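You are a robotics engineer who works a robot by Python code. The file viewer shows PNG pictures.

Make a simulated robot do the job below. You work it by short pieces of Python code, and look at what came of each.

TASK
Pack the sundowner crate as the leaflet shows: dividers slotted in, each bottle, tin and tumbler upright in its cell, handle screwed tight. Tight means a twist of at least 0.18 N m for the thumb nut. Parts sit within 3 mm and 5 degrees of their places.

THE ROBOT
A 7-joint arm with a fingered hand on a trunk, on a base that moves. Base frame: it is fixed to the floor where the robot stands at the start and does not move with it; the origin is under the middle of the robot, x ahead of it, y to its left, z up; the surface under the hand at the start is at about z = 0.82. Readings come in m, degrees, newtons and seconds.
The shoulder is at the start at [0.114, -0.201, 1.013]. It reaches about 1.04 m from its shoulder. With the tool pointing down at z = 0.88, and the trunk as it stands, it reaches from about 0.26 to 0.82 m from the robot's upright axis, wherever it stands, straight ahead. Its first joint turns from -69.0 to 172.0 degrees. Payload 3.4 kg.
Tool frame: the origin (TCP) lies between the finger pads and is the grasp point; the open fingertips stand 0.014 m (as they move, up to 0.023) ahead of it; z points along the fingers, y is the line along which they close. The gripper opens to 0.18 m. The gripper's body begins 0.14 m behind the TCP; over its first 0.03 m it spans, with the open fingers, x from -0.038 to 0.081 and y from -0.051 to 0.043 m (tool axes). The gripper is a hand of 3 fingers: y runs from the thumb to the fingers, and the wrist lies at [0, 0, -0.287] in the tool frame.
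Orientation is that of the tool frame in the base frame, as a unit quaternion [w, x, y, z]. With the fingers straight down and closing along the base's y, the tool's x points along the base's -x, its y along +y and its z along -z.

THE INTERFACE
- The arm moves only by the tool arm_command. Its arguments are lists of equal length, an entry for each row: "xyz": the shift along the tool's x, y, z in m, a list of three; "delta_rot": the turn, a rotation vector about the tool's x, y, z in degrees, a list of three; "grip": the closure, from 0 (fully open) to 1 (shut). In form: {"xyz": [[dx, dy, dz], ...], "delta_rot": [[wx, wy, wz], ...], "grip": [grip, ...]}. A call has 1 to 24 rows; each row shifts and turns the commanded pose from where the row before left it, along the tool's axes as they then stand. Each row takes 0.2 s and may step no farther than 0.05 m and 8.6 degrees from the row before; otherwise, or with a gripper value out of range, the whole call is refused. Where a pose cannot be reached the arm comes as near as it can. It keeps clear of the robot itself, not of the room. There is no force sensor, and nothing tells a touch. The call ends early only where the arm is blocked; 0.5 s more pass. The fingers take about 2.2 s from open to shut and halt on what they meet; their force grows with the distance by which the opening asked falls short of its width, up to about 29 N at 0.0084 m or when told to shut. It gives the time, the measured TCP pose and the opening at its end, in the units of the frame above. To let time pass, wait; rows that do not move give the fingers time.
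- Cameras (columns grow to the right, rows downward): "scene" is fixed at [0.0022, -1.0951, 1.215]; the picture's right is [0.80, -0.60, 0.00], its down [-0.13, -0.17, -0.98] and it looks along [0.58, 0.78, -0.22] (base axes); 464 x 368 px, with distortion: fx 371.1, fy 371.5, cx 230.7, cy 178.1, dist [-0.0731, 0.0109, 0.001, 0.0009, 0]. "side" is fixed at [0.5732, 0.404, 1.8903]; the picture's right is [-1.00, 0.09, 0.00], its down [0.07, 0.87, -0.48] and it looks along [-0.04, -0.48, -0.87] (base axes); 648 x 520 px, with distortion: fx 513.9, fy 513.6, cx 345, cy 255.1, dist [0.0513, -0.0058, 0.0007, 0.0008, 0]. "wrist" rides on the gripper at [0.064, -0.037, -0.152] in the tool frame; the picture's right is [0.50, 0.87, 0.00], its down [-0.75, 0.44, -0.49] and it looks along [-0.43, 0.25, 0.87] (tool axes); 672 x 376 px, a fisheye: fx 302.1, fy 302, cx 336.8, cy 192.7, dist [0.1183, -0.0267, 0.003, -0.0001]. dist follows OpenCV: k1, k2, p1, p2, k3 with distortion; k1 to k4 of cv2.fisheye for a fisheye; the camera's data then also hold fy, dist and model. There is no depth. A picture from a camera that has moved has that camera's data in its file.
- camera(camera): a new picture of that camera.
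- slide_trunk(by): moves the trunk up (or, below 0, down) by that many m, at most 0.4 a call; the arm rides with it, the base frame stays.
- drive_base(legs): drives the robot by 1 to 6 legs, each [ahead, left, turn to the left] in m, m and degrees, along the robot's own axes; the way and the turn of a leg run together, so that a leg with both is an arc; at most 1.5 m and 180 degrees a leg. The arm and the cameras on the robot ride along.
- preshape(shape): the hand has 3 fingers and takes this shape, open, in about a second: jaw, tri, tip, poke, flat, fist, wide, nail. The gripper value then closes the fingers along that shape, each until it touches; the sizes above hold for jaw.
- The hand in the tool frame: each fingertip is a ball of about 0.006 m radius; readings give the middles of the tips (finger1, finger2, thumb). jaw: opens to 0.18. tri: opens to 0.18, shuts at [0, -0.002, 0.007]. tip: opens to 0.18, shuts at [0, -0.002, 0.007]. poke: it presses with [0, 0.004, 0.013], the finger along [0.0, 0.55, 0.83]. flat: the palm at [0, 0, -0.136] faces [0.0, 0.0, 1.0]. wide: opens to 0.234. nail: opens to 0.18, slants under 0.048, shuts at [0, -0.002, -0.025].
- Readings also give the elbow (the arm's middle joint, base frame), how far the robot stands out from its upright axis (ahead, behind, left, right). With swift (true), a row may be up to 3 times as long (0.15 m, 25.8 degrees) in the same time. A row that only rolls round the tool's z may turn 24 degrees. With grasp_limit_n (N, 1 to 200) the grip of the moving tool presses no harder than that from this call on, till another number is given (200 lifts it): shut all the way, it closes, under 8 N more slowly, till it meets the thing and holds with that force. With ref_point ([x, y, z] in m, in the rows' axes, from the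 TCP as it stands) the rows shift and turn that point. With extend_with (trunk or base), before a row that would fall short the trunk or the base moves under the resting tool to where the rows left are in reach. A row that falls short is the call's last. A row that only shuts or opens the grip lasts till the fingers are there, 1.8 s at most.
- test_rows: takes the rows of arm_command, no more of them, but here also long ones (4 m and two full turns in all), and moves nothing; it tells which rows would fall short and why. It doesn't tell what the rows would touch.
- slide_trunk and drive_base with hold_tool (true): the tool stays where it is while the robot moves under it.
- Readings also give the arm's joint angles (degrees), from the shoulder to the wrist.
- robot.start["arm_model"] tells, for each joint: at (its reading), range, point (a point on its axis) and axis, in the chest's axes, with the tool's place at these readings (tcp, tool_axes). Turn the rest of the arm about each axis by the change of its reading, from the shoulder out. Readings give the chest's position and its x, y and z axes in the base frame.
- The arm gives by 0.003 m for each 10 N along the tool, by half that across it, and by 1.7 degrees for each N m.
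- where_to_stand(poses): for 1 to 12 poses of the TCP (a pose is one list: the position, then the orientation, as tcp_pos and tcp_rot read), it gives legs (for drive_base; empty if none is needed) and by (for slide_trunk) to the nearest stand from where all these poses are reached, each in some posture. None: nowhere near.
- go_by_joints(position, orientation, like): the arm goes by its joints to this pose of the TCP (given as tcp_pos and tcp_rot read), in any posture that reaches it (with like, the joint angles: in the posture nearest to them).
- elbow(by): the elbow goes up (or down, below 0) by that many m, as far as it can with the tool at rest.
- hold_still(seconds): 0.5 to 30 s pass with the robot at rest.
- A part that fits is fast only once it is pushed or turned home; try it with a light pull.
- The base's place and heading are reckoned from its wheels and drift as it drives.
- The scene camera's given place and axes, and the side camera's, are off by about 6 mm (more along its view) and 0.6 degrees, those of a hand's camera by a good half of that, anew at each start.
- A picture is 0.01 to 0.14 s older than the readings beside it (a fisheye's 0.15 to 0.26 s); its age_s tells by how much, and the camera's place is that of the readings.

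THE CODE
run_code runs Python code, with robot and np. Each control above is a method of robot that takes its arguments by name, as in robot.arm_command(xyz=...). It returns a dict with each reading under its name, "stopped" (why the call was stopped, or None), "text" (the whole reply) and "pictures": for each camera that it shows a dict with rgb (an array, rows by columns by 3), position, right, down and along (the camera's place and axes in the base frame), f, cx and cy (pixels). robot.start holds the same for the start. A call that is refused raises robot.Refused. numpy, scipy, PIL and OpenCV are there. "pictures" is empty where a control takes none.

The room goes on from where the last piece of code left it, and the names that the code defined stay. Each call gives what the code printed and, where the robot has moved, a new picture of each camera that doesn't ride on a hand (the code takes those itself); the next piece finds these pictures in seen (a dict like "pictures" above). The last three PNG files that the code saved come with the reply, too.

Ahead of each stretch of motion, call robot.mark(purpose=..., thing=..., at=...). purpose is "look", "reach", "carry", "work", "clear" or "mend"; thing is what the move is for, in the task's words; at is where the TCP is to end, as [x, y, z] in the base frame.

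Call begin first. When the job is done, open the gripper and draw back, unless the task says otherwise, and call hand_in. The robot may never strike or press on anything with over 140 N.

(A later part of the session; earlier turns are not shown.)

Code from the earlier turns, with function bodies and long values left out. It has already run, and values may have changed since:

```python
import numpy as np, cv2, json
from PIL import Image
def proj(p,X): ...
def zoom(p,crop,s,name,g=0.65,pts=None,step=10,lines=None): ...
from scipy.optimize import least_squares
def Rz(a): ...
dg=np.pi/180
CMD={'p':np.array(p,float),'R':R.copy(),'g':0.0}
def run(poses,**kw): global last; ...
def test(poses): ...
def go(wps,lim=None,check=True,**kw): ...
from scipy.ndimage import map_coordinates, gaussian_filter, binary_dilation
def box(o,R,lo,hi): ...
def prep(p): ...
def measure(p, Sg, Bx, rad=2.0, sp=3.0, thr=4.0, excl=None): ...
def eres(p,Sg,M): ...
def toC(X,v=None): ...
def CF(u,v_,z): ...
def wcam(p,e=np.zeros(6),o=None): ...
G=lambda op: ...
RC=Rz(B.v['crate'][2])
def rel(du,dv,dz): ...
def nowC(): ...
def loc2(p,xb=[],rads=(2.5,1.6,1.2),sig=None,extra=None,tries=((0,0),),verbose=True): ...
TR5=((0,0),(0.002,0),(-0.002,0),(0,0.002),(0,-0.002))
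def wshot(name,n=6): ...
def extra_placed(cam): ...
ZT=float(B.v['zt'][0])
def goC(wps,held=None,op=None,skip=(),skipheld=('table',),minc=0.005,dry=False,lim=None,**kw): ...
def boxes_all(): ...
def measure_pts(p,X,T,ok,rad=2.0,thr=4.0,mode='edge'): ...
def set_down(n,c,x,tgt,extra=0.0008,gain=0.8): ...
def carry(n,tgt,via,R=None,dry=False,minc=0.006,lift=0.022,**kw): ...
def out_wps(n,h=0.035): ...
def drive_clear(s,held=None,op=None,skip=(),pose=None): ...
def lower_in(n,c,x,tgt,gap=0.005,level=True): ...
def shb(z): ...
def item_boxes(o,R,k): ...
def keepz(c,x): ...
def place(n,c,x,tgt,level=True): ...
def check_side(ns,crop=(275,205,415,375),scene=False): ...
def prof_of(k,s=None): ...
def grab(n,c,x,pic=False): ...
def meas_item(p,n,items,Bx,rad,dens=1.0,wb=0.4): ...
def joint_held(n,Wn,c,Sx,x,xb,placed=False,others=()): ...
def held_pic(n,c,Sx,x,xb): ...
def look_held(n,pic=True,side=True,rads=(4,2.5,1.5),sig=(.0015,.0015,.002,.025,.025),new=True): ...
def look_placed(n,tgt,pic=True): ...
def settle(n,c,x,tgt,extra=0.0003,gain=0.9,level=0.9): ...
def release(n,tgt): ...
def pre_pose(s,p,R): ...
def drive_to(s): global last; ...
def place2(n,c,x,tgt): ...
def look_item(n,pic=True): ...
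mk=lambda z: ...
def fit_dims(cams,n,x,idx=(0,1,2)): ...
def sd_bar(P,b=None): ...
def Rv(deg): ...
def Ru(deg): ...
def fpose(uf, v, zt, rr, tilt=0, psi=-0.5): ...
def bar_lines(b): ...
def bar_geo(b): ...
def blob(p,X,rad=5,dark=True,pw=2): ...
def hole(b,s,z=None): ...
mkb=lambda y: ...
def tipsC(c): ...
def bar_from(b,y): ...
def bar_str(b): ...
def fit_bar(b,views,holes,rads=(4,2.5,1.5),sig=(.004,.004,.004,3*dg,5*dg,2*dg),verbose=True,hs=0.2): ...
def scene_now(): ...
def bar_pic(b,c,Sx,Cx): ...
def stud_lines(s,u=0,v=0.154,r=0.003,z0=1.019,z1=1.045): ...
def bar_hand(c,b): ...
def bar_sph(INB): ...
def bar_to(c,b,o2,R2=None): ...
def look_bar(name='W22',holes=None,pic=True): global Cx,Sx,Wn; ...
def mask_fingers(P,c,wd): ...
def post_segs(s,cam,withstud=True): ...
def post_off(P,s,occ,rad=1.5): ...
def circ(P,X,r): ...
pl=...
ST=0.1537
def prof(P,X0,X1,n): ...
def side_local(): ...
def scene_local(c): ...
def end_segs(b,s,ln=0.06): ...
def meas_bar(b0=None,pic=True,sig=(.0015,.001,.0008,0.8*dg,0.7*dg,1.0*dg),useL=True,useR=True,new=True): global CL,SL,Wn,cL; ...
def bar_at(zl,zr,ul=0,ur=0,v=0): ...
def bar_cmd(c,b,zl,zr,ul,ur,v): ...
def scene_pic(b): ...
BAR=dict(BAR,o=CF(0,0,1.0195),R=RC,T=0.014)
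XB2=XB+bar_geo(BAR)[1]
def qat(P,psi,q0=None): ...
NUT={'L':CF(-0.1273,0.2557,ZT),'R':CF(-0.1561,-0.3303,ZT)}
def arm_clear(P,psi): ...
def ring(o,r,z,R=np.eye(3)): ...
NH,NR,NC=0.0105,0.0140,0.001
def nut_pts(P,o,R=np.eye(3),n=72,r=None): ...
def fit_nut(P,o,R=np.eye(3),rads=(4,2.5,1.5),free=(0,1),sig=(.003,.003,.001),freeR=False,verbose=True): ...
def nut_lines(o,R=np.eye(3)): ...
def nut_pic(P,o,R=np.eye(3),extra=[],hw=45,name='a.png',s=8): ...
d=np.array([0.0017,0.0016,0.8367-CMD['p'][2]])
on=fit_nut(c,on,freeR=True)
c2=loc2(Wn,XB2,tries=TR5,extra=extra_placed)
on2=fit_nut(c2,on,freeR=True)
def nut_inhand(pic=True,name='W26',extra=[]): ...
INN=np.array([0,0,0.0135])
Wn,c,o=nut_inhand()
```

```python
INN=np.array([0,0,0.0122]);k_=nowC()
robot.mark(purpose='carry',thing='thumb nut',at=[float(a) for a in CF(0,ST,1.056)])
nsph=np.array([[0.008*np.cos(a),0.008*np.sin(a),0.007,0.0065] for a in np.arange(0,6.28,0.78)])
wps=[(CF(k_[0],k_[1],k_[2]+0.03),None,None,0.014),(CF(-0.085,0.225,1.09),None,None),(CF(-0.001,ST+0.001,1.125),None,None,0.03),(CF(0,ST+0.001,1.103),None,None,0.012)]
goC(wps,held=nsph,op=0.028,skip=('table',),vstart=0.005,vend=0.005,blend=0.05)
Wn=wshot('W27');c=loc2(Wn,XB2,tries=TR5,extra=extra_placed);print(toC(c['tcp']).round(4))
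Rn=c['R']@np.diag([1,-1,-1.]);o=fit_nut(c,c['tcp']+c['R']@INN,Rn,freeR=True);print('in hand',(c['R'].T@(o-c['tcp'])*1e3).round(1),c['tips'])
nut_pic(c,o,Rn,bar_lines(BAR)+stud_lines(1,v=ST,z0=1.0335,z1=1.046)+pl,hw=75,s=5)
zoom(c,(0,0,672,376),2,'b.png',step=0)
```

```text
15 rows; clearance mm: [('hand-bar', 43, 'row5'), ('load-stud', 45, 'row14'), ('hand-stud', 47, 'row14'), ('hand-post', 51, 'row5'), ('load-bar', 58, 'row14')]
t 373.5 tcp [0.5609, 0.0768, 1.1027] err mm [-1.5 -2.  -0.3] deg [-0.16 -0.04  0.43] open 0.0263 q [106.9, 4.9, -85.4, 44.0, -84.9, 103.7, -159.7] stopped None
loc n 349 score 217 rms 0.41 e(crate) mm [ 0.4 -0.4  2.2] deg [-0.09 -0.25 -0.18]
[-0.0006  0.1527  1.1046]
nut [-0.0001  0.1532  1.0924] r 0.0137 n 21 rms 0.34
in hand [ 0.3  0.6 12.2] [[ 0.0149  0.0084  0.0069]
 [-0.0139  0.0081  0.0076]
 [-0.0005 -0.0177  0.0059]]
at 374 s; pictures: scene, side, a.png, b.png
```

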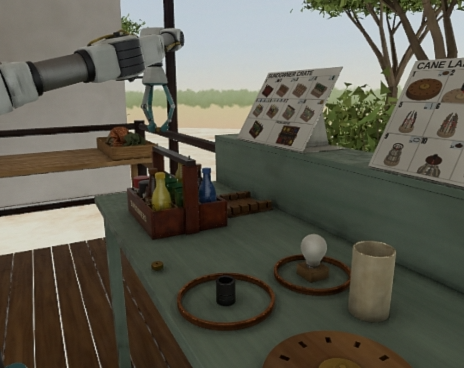

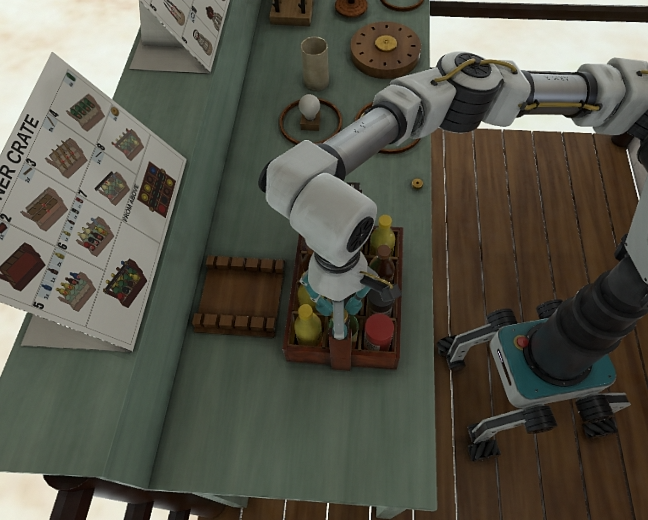

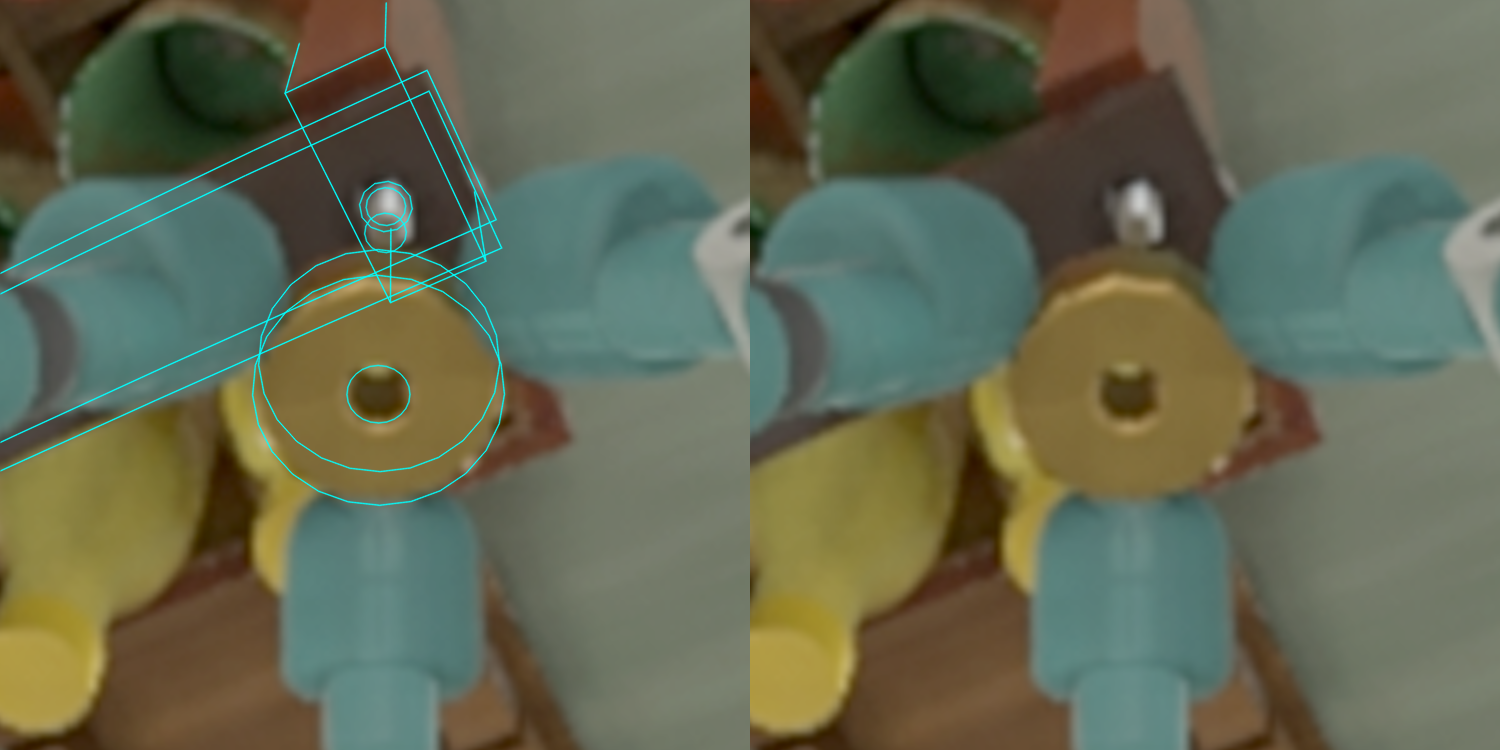

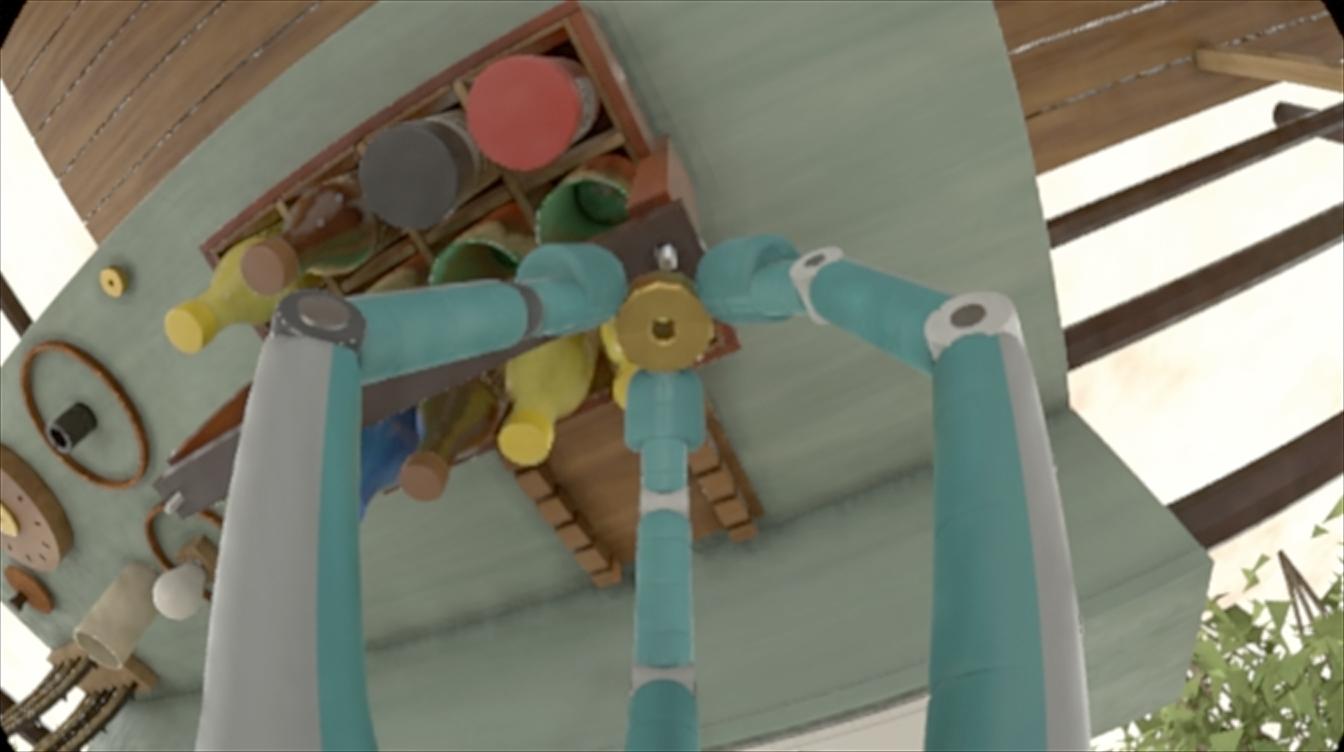

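```python
go([(rel(0.0002,0.0008,-0.038),None,None,0.012)],vstart=0.005,vend=0.002)
def loc_end(Wn,s,c0=None,sig=(.001,.001,.0012,.15*dg,.15*dg,.2*dg),nut=None):
    # camera pose from the whole crate, then trimmed on the post and the bar's end next to the stud
    c=loc2(Wn,XB2,tries=TR5,extra=extra_placed) if c0 is None else c0;e0=c['e'].copy();e=e0.copy()
    W,L,T=BAR['W']/2,BAR['L']/2,BAR['T'];occ=boxes_all()+XB2+([] if nut is None else [box(nut,Rz(a*dg),[-.0115,-.0115,0],[.0115,.0115,NH]) for a in(0,30,60)])
    Sg=[t for i,t in enumerate(end_segs(BAR,s,0.14)) if i>=3]+post_segs(s,c['position'],False)
    for rad in(2.5,1.5):
        cc=wcam(Wn,e);M=measure(cc,Sg,occ,rad,sp=2.0)
        e=least_squares(lambda x:np.r_[eres(wcam(Wn,x),Sg,M)/1.2,(x-e0)/np.array(sig)],e,x_scale=0.01,loss='soft_l1').x
    cc=wcam(Wn,e);cc['e']=e;print('end loc n',len(M),'rms',eres(cc,Sg,M).std().round(2),'e',(RC.T@e[:3]*1e3).round(1),(RC.T@e[3:]/dg).round(2));return cc
def bore(P,o,R):
    # middle of the bore's upper mouth: dark spot and lit chamfer together
    a=np.linspace(0,2*np.pi,40,endpoint=False);D=np.c_[np.cos(a),np.sin(a),0*a]@R.T;T=np.c_[-np.sin(a),np.cos(a),0*a]@R.T;y=np.zeros(3)
    mk=lambda y:o+[y[0],y[1],0]+R[:,2]*(NH-NC)+D*(0.0031+y[2])
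    for rad in(2.5,1.5):
        Q=dict(P,mask=np.zeros_like(P['mask']));M=measure_pts(Q,mk(y),T,np.ones(40,bool),rad);I=M[:,0].astype(int)
        y=least_squares(lambda y:np.r_[((proj(P,mk(y)[I])-M[:,1:3])*M[:,3:5]).sum(1)*M[:,5]/0.5,y/[.002,.002,.0003]],y,x_scale=0.002,loss='soft_l1').x
    return o+[y[0],y[1],0]
def look_nut(s,name='W28',pic=True):
    global Wn,CL
    Wn=wshot(name);c0=wcam(Wn);c=loc_end(Wn,s,nut=c0['tcp']+c0['R']@INN);Rn=c['R']@np.diag([1,-1,-1.])
    o=fit_nut(c,c['tcp']+c['R']@INN,Rn,freeR=True);ob=bore(c,o,Rn)
    print('tcp',toC(c['tcp']).round(4),'bore in hand',(c['R'].T@(ob-c['tcp'])*1e3).round(1),'nut - stud mm: outline',((toC(o)-[0,s*ST,1.0465])*1e3).round(1),'bore',((toC(ob)-[0,s*ST,1.0465])*1e3).round(1),'tips',(c['tips']*1e3).round(1).tolist())
    if pic:
        nut_pic(c,ob,Rn,bar_lines(BAR)+stud_lines(s,v=ST,z0=1.0335,z1=1.046)+pl,hw=65,s=6)
        CL=scene_local(c);u,v=proj(CL,CF(0,s*ST,1.045))[0];u=int(u);v=int(v)
        Image.fromarray(np.hstack([zoom(CL,(u-18,v-16,u+18,v+12),20,'b.png',step=0,lines=L) for L in(nut_lines(ob,Rn)+stud_lines(s,v=ST,z0=1.0335,z1=1.046)+bar_lines(BAR),None)])).save('b.png')
    return c,ob
c,o=look_nut(1)
```

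```text
t 374.8 tcp [0.5621, 0.0781, 1.0663] err mm [-0.7 -1.4  1.3] deg [-0.16 -0.04  0.43] open 0.0267 q [104.0, 6.1, -86.1, 47.3, -85.8, 100.9, -158.0] stopped None
loc n 357 score 198 rms 0.45 e(crate) mm [0.5 0.5 2.2] deg [-0.05 -0.16 -0.2 ]
end loc n 74 rms 0.4 e [1.1 0.4 2.2] [-0.   -0.16 -0.49]
nut [0.0002 0.154  1.0562] r 0.014 n 19 rms 0.17
tcp [-0.0004  0.1537  1.0684] bore in hand [ 0.5  0.5 12.2] nut - stud mm: outline [0.2 0.3 9.7] bore [-0.1  0.6  9.7] tips [[15.1, 8.0, 5.6], [-13.9, 8.1, 7.6], [-0.5, -17.7, 5.9]]
at 375 s; pictures: scene, side, a.png, b.png
```

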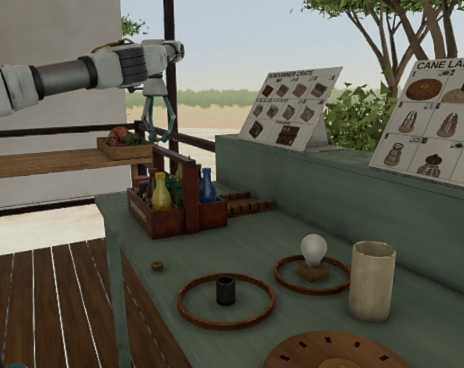

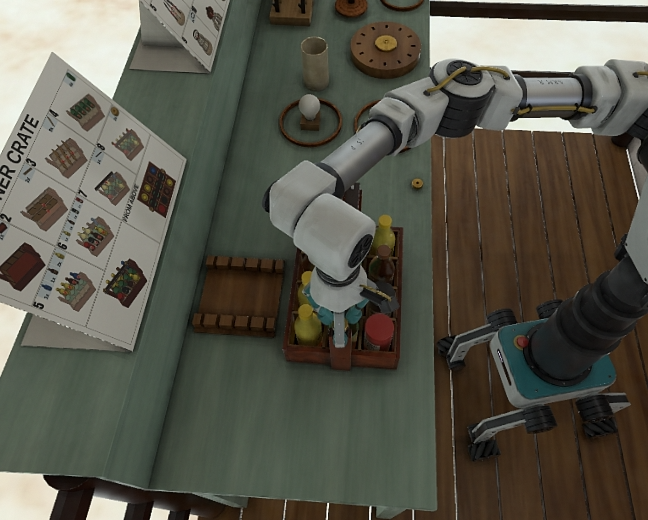

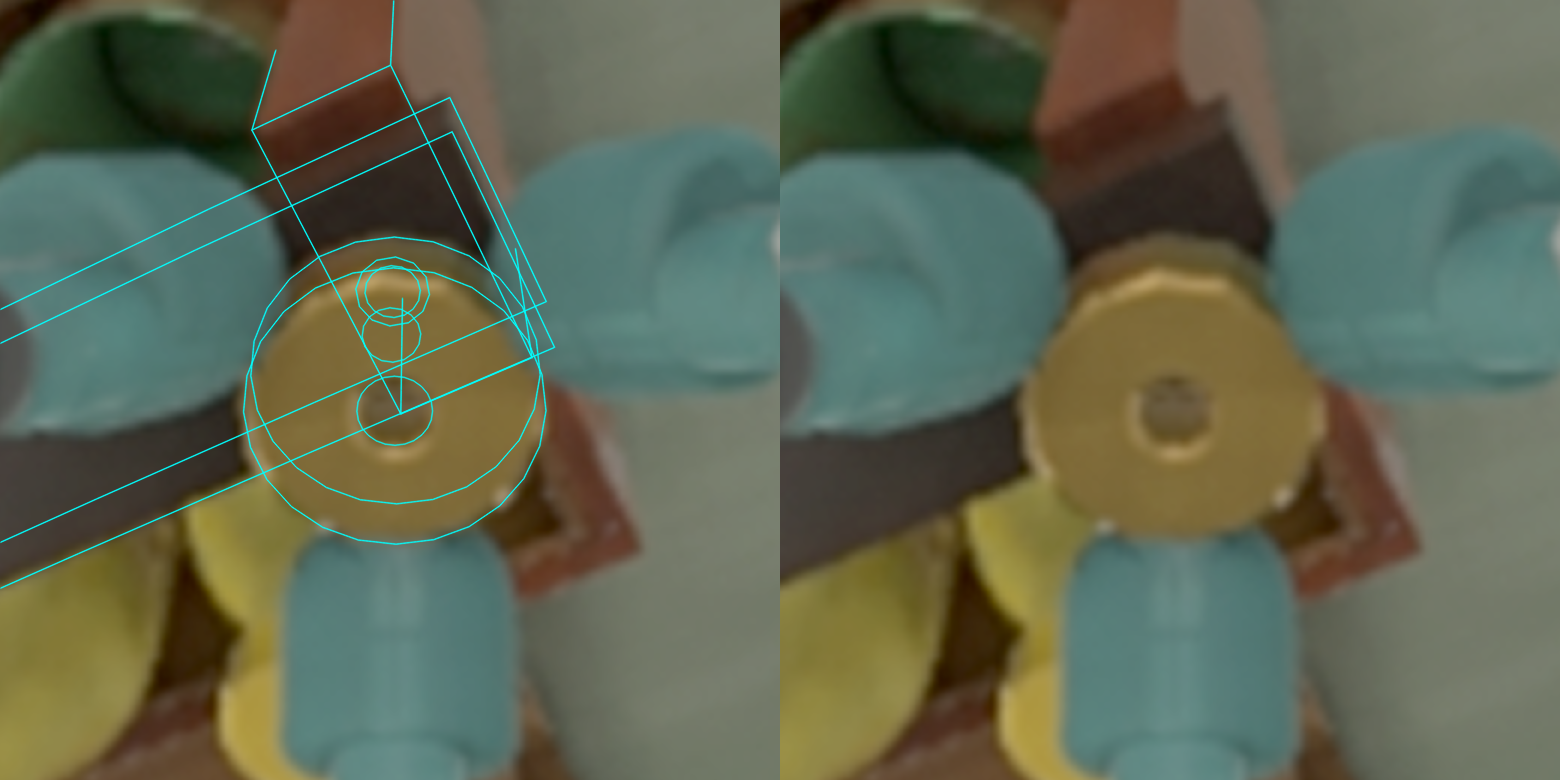

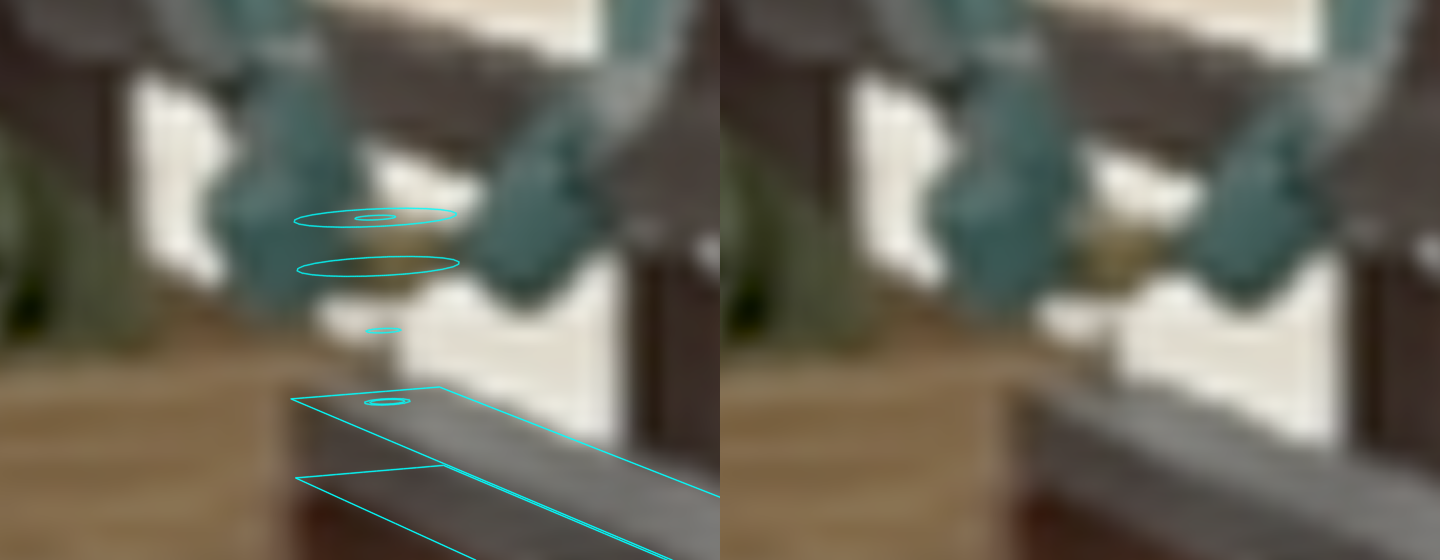

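```python
ps=[(rel(-0.0004*min(1,dz/4),0.0002*min(1,dz/4),-dz*1e-3),CMD['R'],1.0) for dz in(2,4,5.8,7.2,8.4,9.4,10.2,10.2)]
run(ps)
c,o=look_nut(1)
```

```text
t 377.5 tcp [0.5617, 0.0783, 1.0557] err mm [-0.7 -1.5  0.9] deg [-0.22 -0.13  0.43] open 0.0267 q [103.2, 6.2, -86.4, 47.9, -86.1, 100.1, -157.6] stopped None
loc n 358 score 218 rms 0.44 e(crate) mm [0.2 0.9 0.7] deg [ 0.07 -0.07 -0.12]
end loc n 80 rms 0.28 e [0.9 0.8 0.8] [ 0.11 -0.07 -0.45]
nut [0.0006 0.1541 1.0432] r 0.0139 n 22 rms 0.43
tcp [-0.      0.1543  1.0554] bore in hand [-0.6  0.1 12.2] nut - stud mm: outline [ 0.6  0.4 -3.3] bore [ 0.5  0.1 -3.3] tips [[15.1, 8.0, 5.6], [-15.9, 9.2, 6.6], [0.1, -18.3, 7.5]]
at 378 s; pictures: scene, side, a.png, b.png
```

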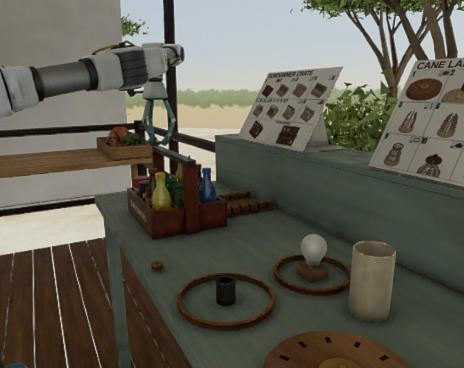

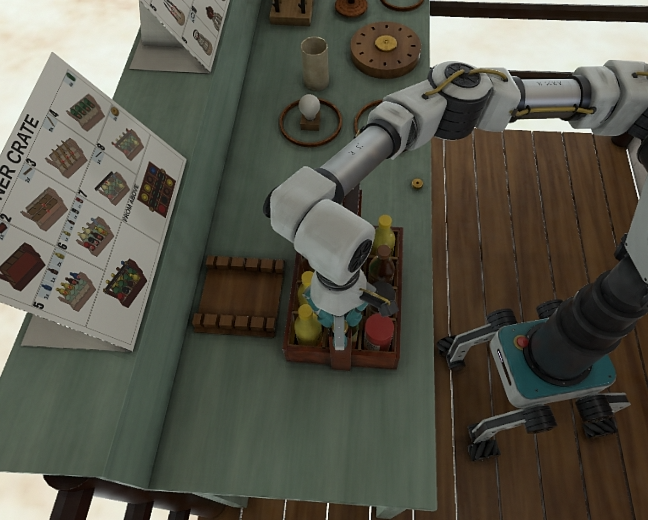

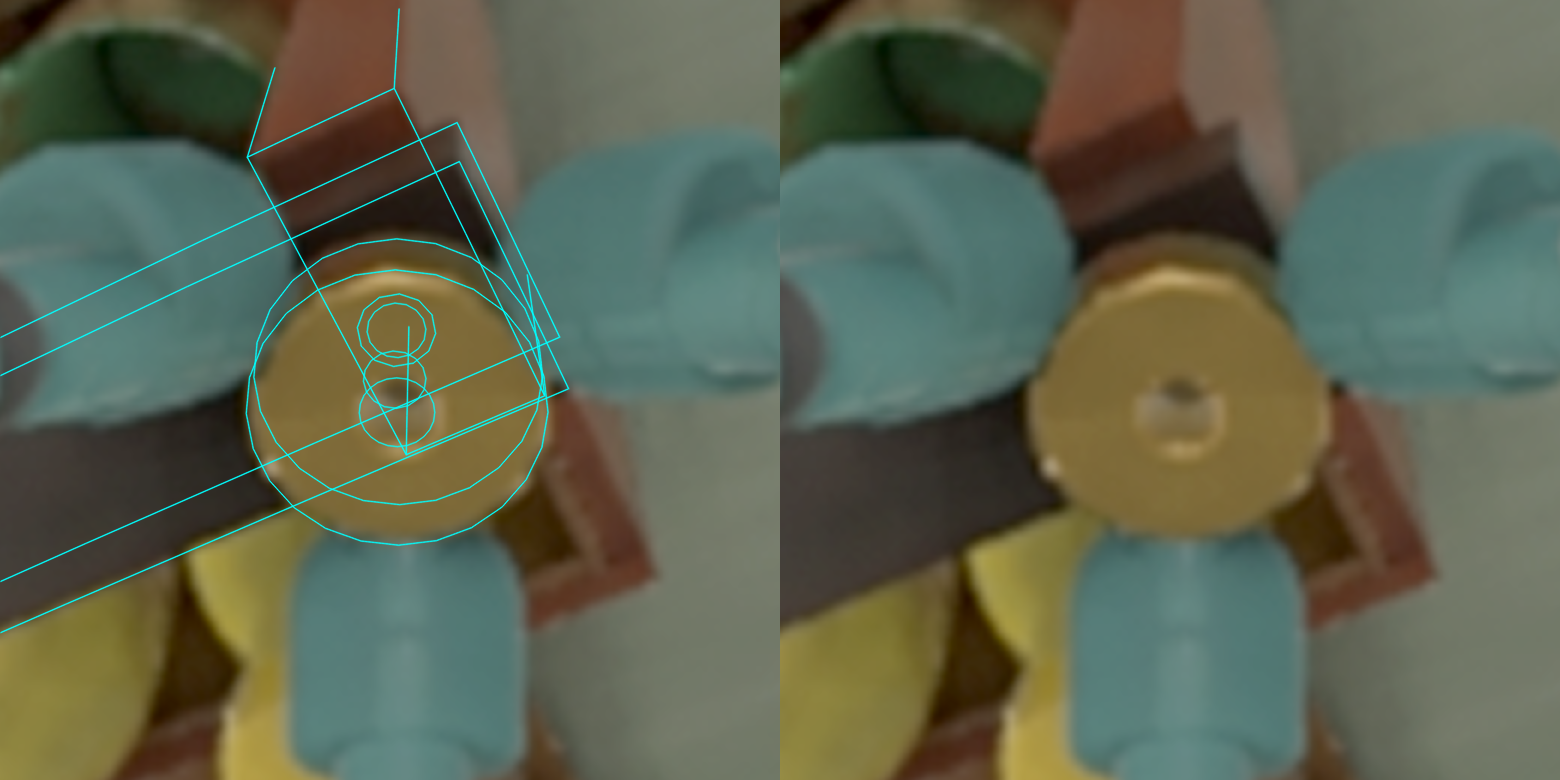

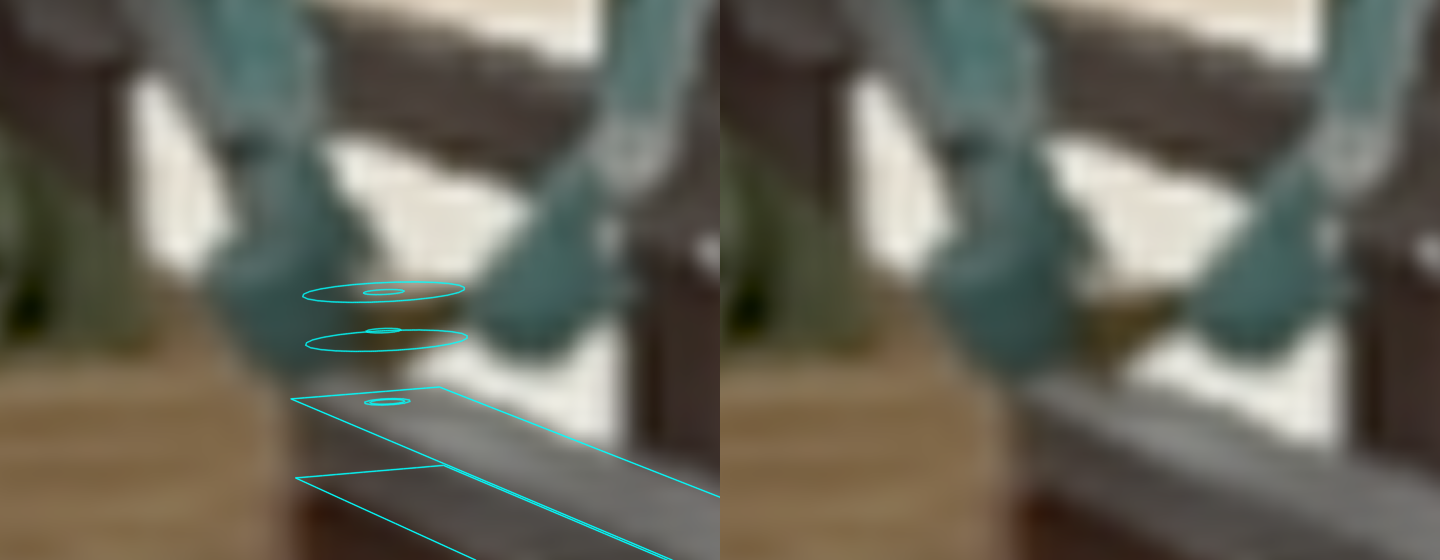

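```python
ps=[(rel(0,0,-dz*1e-3),CMD['R'],1.0) for dz in(0.9,1.8,2.6,2.6)]
run(ps)
c,o=look_nut(1)
```

```text
t 378.4 tcp [0.5617, 0.0782, 1.0552] err mm [-0.7 -1.6  3. ] deg [-0.16 -0.04  0.43] open 0.0264 q [103.1, 6.2, -86.4, 47.9, -86.2, 100.0, -157.6] stopped None
loc n 358 score 222 rms 0.44 e(crate) mm [0.3 0.2 0.5] deg [ 0.02 -0.02 -0.05]
end loc n 81 rms 0.29 e [1.  0.  0.5] [ 0.07 -0.02 -0.49]
nut [0.0011 0.154  1.0424] r 0.0141 n 20 rms 0.2
tcp [-0.0002  0.1543  1.0546] bore in hand [-1.2  0.5 12.2] nut - stud mm: outline [ 1.1  0.3 -4.1] bore [ 1.  -0.1 -4.1] tips [[13.8, 8.1, 5.7], [-14.8, 8.9, 5.9], [0.2, -18.1, 6.6]]
at 378 s; pictures: scene, side, a.png, b.png
```

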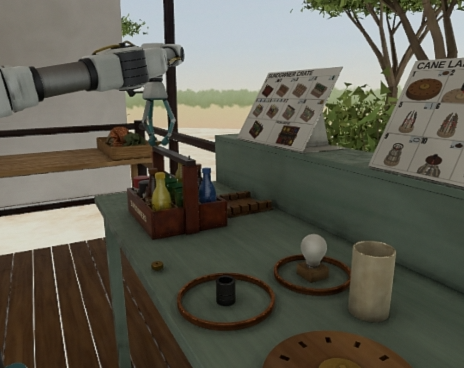

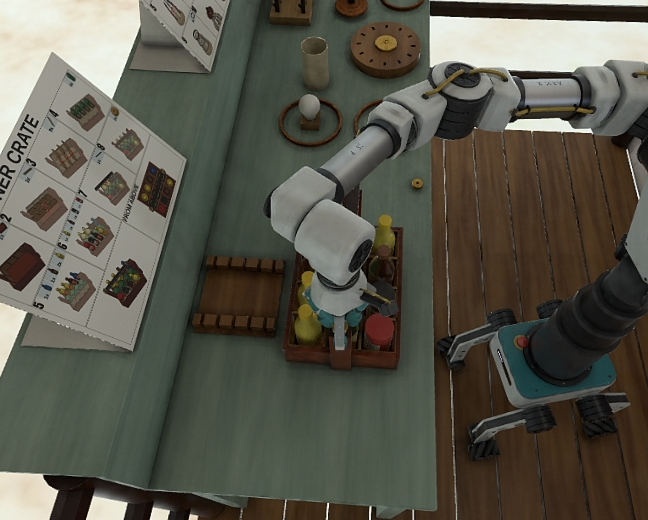

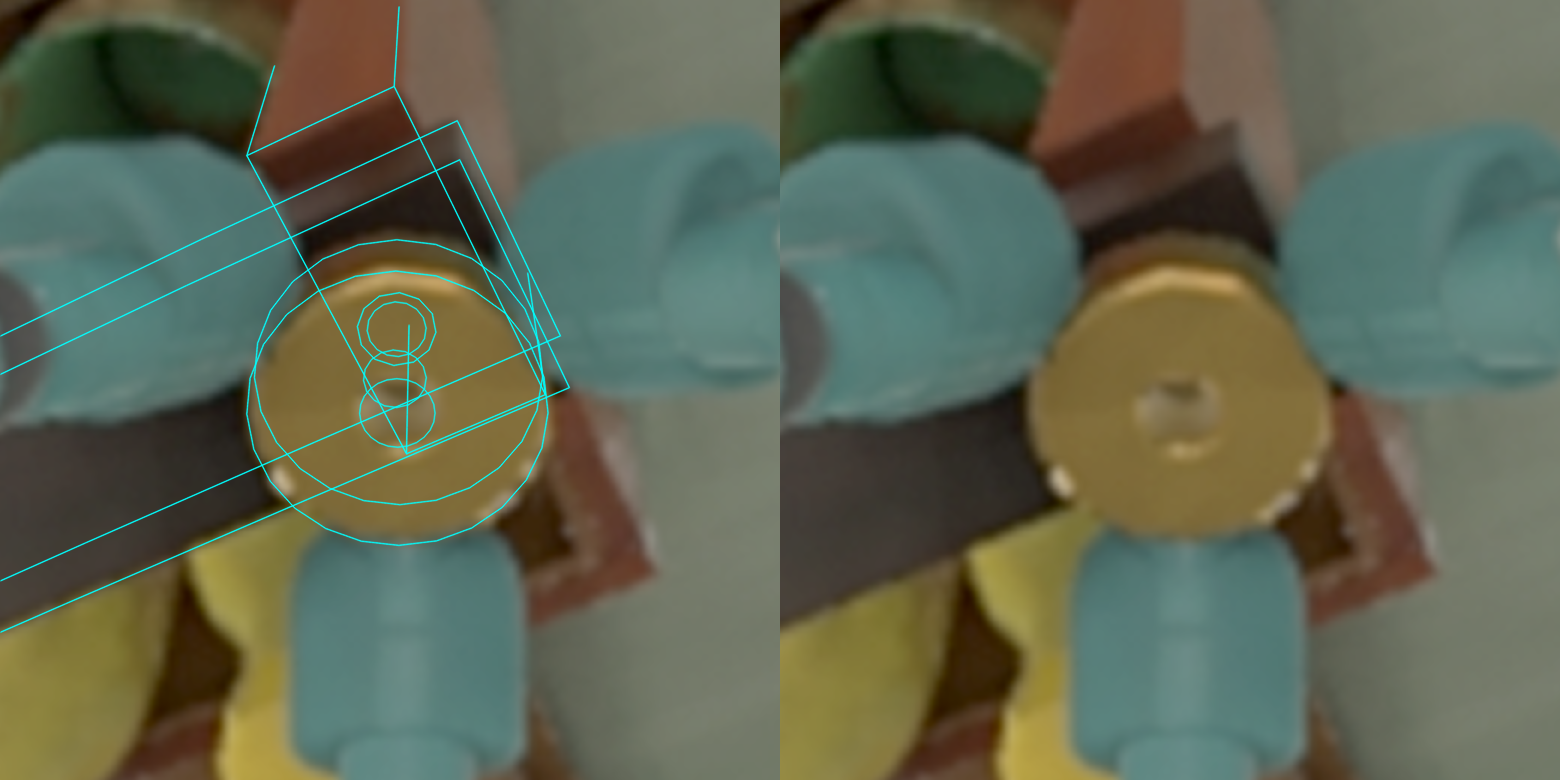

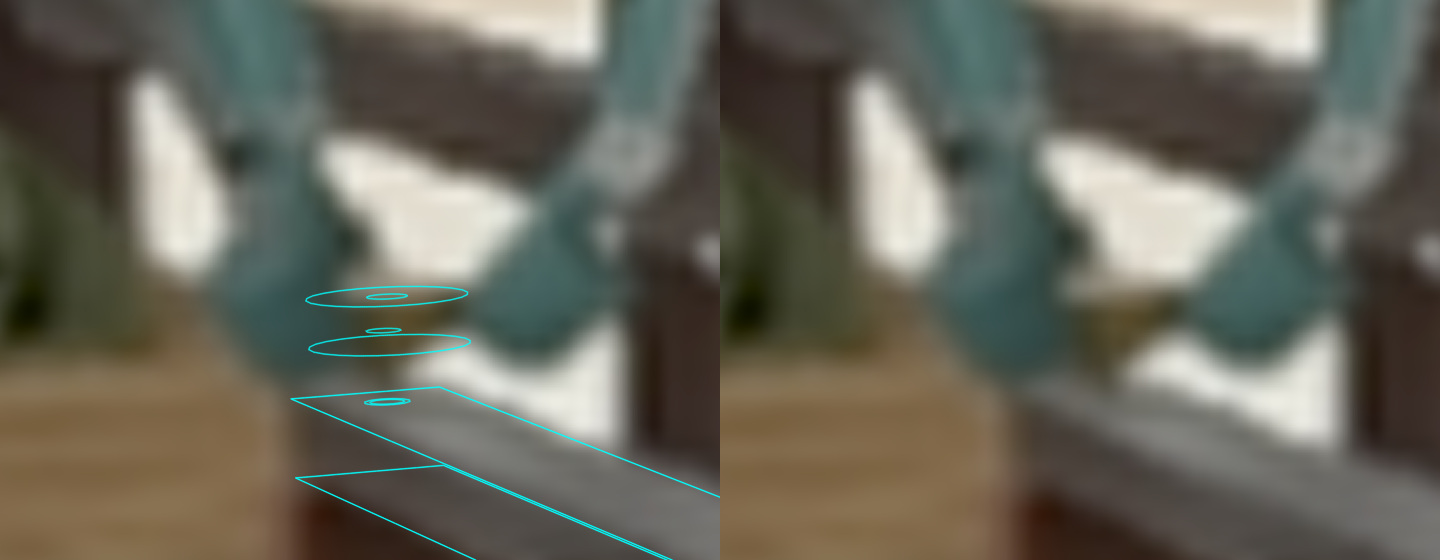

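```python
def roll_rows(deg,g=None,step=23.5,ease=True):
    n=max(1,int(np.ceil(abs(deg)/step+(0.8 if ease else 0))));w_=np.ones(n)
    if ease and n>2:w_[0]=w_[-1]=0.6
    a=np.cumsum(w_)/w_.sum()*deg;assert np.abs(np.diff(np.r_[0,a])).max()<23.9
    return [(CMD['p'],CMD['R']@Rz(t*dg),CMD['g'] if g is None else g) for t in a]
robot.mark(purpose='work',thing='thumb nut',at=[float(a) for a in CF(0,ST,1.047)])
ps=roll_rows(322);print(len(ps),test(ps)[:60])
run(ps)
c,o=look_nut(1)
```

```text
15 every row is in reach
fingertips at the last pose, as now be
t 382.0 tcp [0.5593, 0.0807, 1.0538] err mm [-3.1  0.9  1.6] deg [-0.16 -0.2   0.51] open 0.0265 q [107.2, 6.5, -95.0, 48.8, -77.9, 96.4, 164.3] stopped None
loc n 260 score 161 rms 0.42 e(crate) mm [ 0.1 -1.4 -0.1] deg [ 0.14 -0.02  0.49]
end loc n 37 rms 0.2 e [ 1.  -1.2  0.3] [ 0.15 -0.01  0.5 ]
nut [-0.0011  0.153   1.0406] r 0.015 n 18 rms 0.45
tcp [-0.0025  0.1548  1.0528] bore in hand [-1.8 -1.9 12.2] nut - stud mm: outline [-1.1 -0.7 -5.9] bore [-1.2 -1.2 -5.9] tips [[12.6, 9.2, 5.3], [-16.6, 8.1, 7.2], [0.2, -18.1, 6.6]]
at 382 s; pictures: scene, side, a.png, b.png
```

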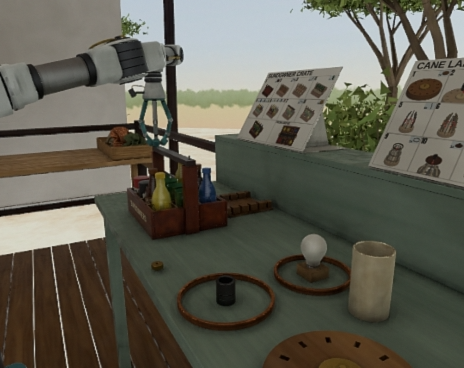

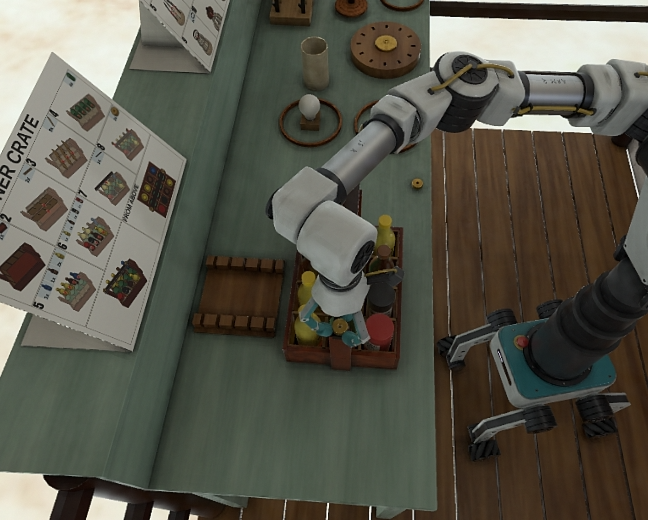

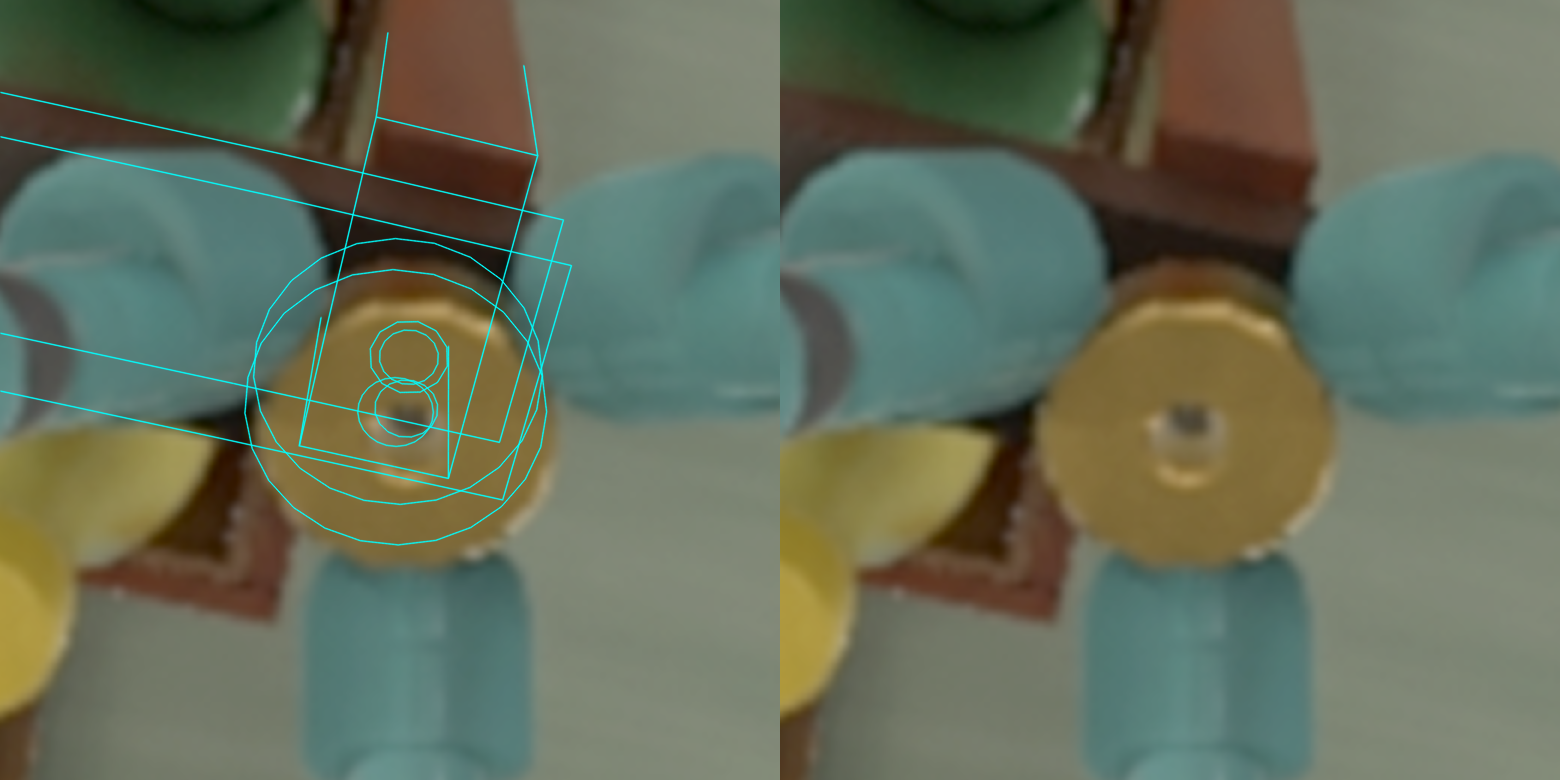

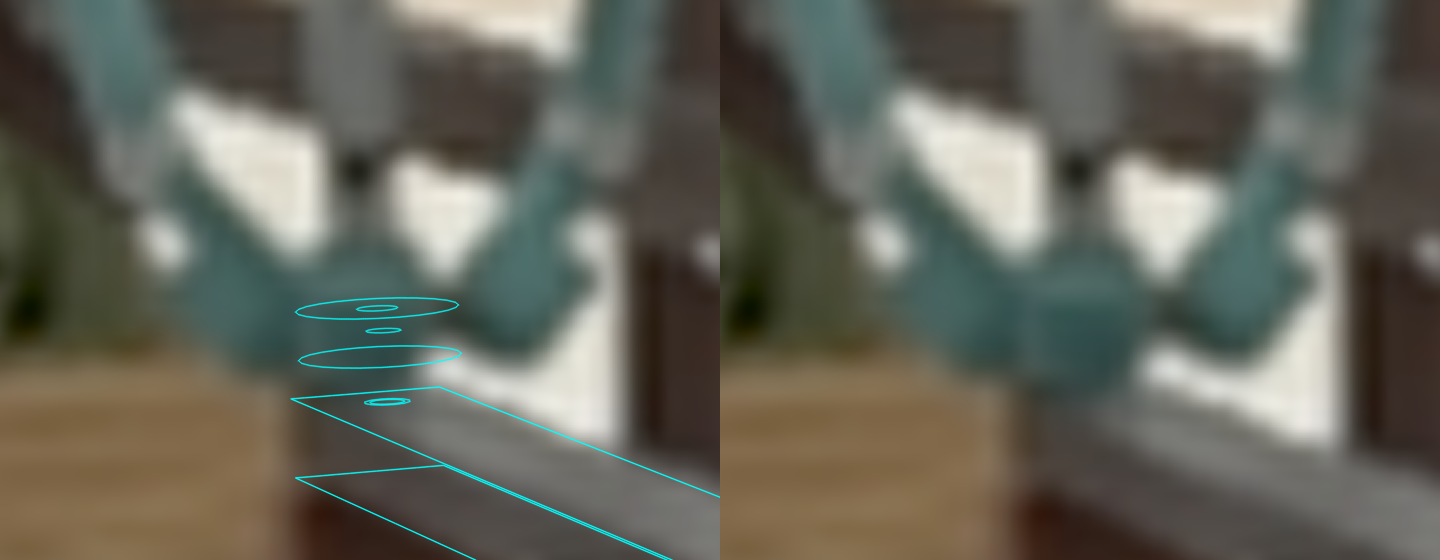

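```python
def nut_height(c,s,z0,verbose=True):
    # the nut is on the stud's axis: its outline in the wrist picture gives its height
    Q=dict(c,mask=np.zeros_like(c['mask']));y=np.array([0,0,z0,0.]);lat=np.cross([0,0,1.],c['position']-CF(0,s*ST,z0));lat/=np.linalg.norm(lat)
    a=np.linspace(0,2*np.pi,96,endpoint=False);D=np.c_[np.cos(a),np.sin(a),0*a];T=np.c_[-np.sin(a),np.cos(a),0*a];ok=np.ones(96,bool)
    for t in c['tcp']+c['tips']@c['R'].T:
        d=t-CF(0,s*ST,t[2]);d/=np.linalg.norm(d);ok&=D@d<np.cos(24*dg)
    mk=lambda y:CF(0,s*ST,y[2]+NH-NC)+lat*y[0]+D*(NR+y[3])
    g=gaussian_filter(c['rgb'].astype(float),(0.6,0.6,0));yl=g[...,0]+g[...,1]-2*g[...,2]-1.5*np.abs(g[...,0]-1.25*g[...,1]);best=None
    for dz in np.arange(-0.006,0.0061,0.0005):
        for dl in np.arange(-0.002,0.0021,0.0005):
            A=proj(c,mk([dl,0,z0+dz,-0.0012]));Bq=proj(c,mk([dl,0,z0+dz,0.0012]));sc=(map_coordinates(yl,[A[:,1],A[:,0]],order=1)-map_coordinates(yl,[Bq[:,1],Bq[:,0]],order=1)).mean()
            if best is None or sc>best[0]:best=(sc,dl,z0+dz)
    y[0],y[2]=best[1:]
    for rad in(2.0,1.5):
        M=measure_pts(Q,mk(y),T,ok,rad);I=M[:,0].astype(int)
        r=least_squares(lambda y:np.r_[((proj(c,mk(y)[I])-M[:,1:3])*M[:,3:5]).sum(1)*M[:,5]/0.5,y[0]/.002,y[1],y[3]/.0004],y,x_scale=0.002,loss='soft_l1');y=r.x
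    if verbose:print('nut bottom z %.4f lateral %.1f mm r %.4f n %d rms %.2f'%(y[2],y[0]*1e3,NR+y[3],len(M),r.fun[:len(M)].std()*.5))
    return y[2],CF(0,s*ST,y[2])+lat*y[0]
def look_screw(s,z0,pic=True,name='W29',new=True):
    global Wn
    if new:Wn=wshot(name)
    c=loc_end(Wn,s,nut=CF(0,s*ST,z0));z,o=nut_height(c,s,z0);print('tcp - stud mm',((toC(c['tcp'])-[0,s*ST,z])*1e3).round(1),'tcp z',round(c['tcp'][2],4),'tips',(c['tips']*1e3).round(1).tolist())
    if pic:nut_pic(c,o,np.eye(3),bar_lines(BAR)[4:8]+pl,hw=55,s=7)
    return c,z
c,z1=look_screw(1,1.0425,pic=False,new=False)
def wind_back(deg,d=(0,0,0),op=0.040):
    ps=[(CMD['p'],CMD['R'],G(op))];p1=rel(*d);R1=CMD['R']@Rz(-8*dg);ps+=[(p1,R1,G(op))]
    n=int(np.ceil((deg-8-14)/23.7));a=list(np.linspace(0,deg-8-14,n+1)[1:])+[deg-8]
    return ps+[(p1,R1@Rz(-t*dg),G(op)) for t in a]
run(wind_back(324))
Wn=wshot('W30');c,z_=look_screw(1,z1,pic=True,new=False)
```

```text
loc n 260 score 161 rms 0.42 e(crate) mm [ 0.1 -1.4 -0.1] deg [ 0.14 -0.02  0.49]
end loc n 45 rms 0.18 e [ 1.  -1.2  0.3] [ 0.15 -0.01  0.49]
nut bottom z 1.0431 lateral 0.0 mm r 0.0136 n 57 rms 0.51
tcp - stud mm [-2.4  1.1  9.7] tcp z 1.0528 tips [[12.6, 9.2, 5.3], [-16.6, 8.1, 7.2], [0.2, -18.1, 6.6]]
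t 386.7 tcp [0.5609, 0.0784, 1.0515] err mm [-1.5 -1.4 -0.7] deg [ 0.    0.   -0.08] open 0.0397 q [103.6, 6.6, -86.6, 48.4, -85.5, 99.9, -159.1] stopped None
loc n 345 score 204 rms 0.43 e(crate) mm [ 0.1 -0.9 -0.5] deg [-0.02 -0.1  -0.87]
end loc n 100 rms 0.4 e [ 0.7 -1.3 -0.5] [ 0.03 -0.11 -1.29]
nut bottom z 1.0436 lateral -0.4 mm r 0.0138 n 56 rms 0.50
tcp - stud mm [-0.2  0.2  8.2] tcp z 1.0519 tips [[23.3, 13.2, 7.4], [-23.5, 12.6, 6.2], [0.1, -26.0, 7.5]]
at 387 s; pictures: scene, side, a.png
```

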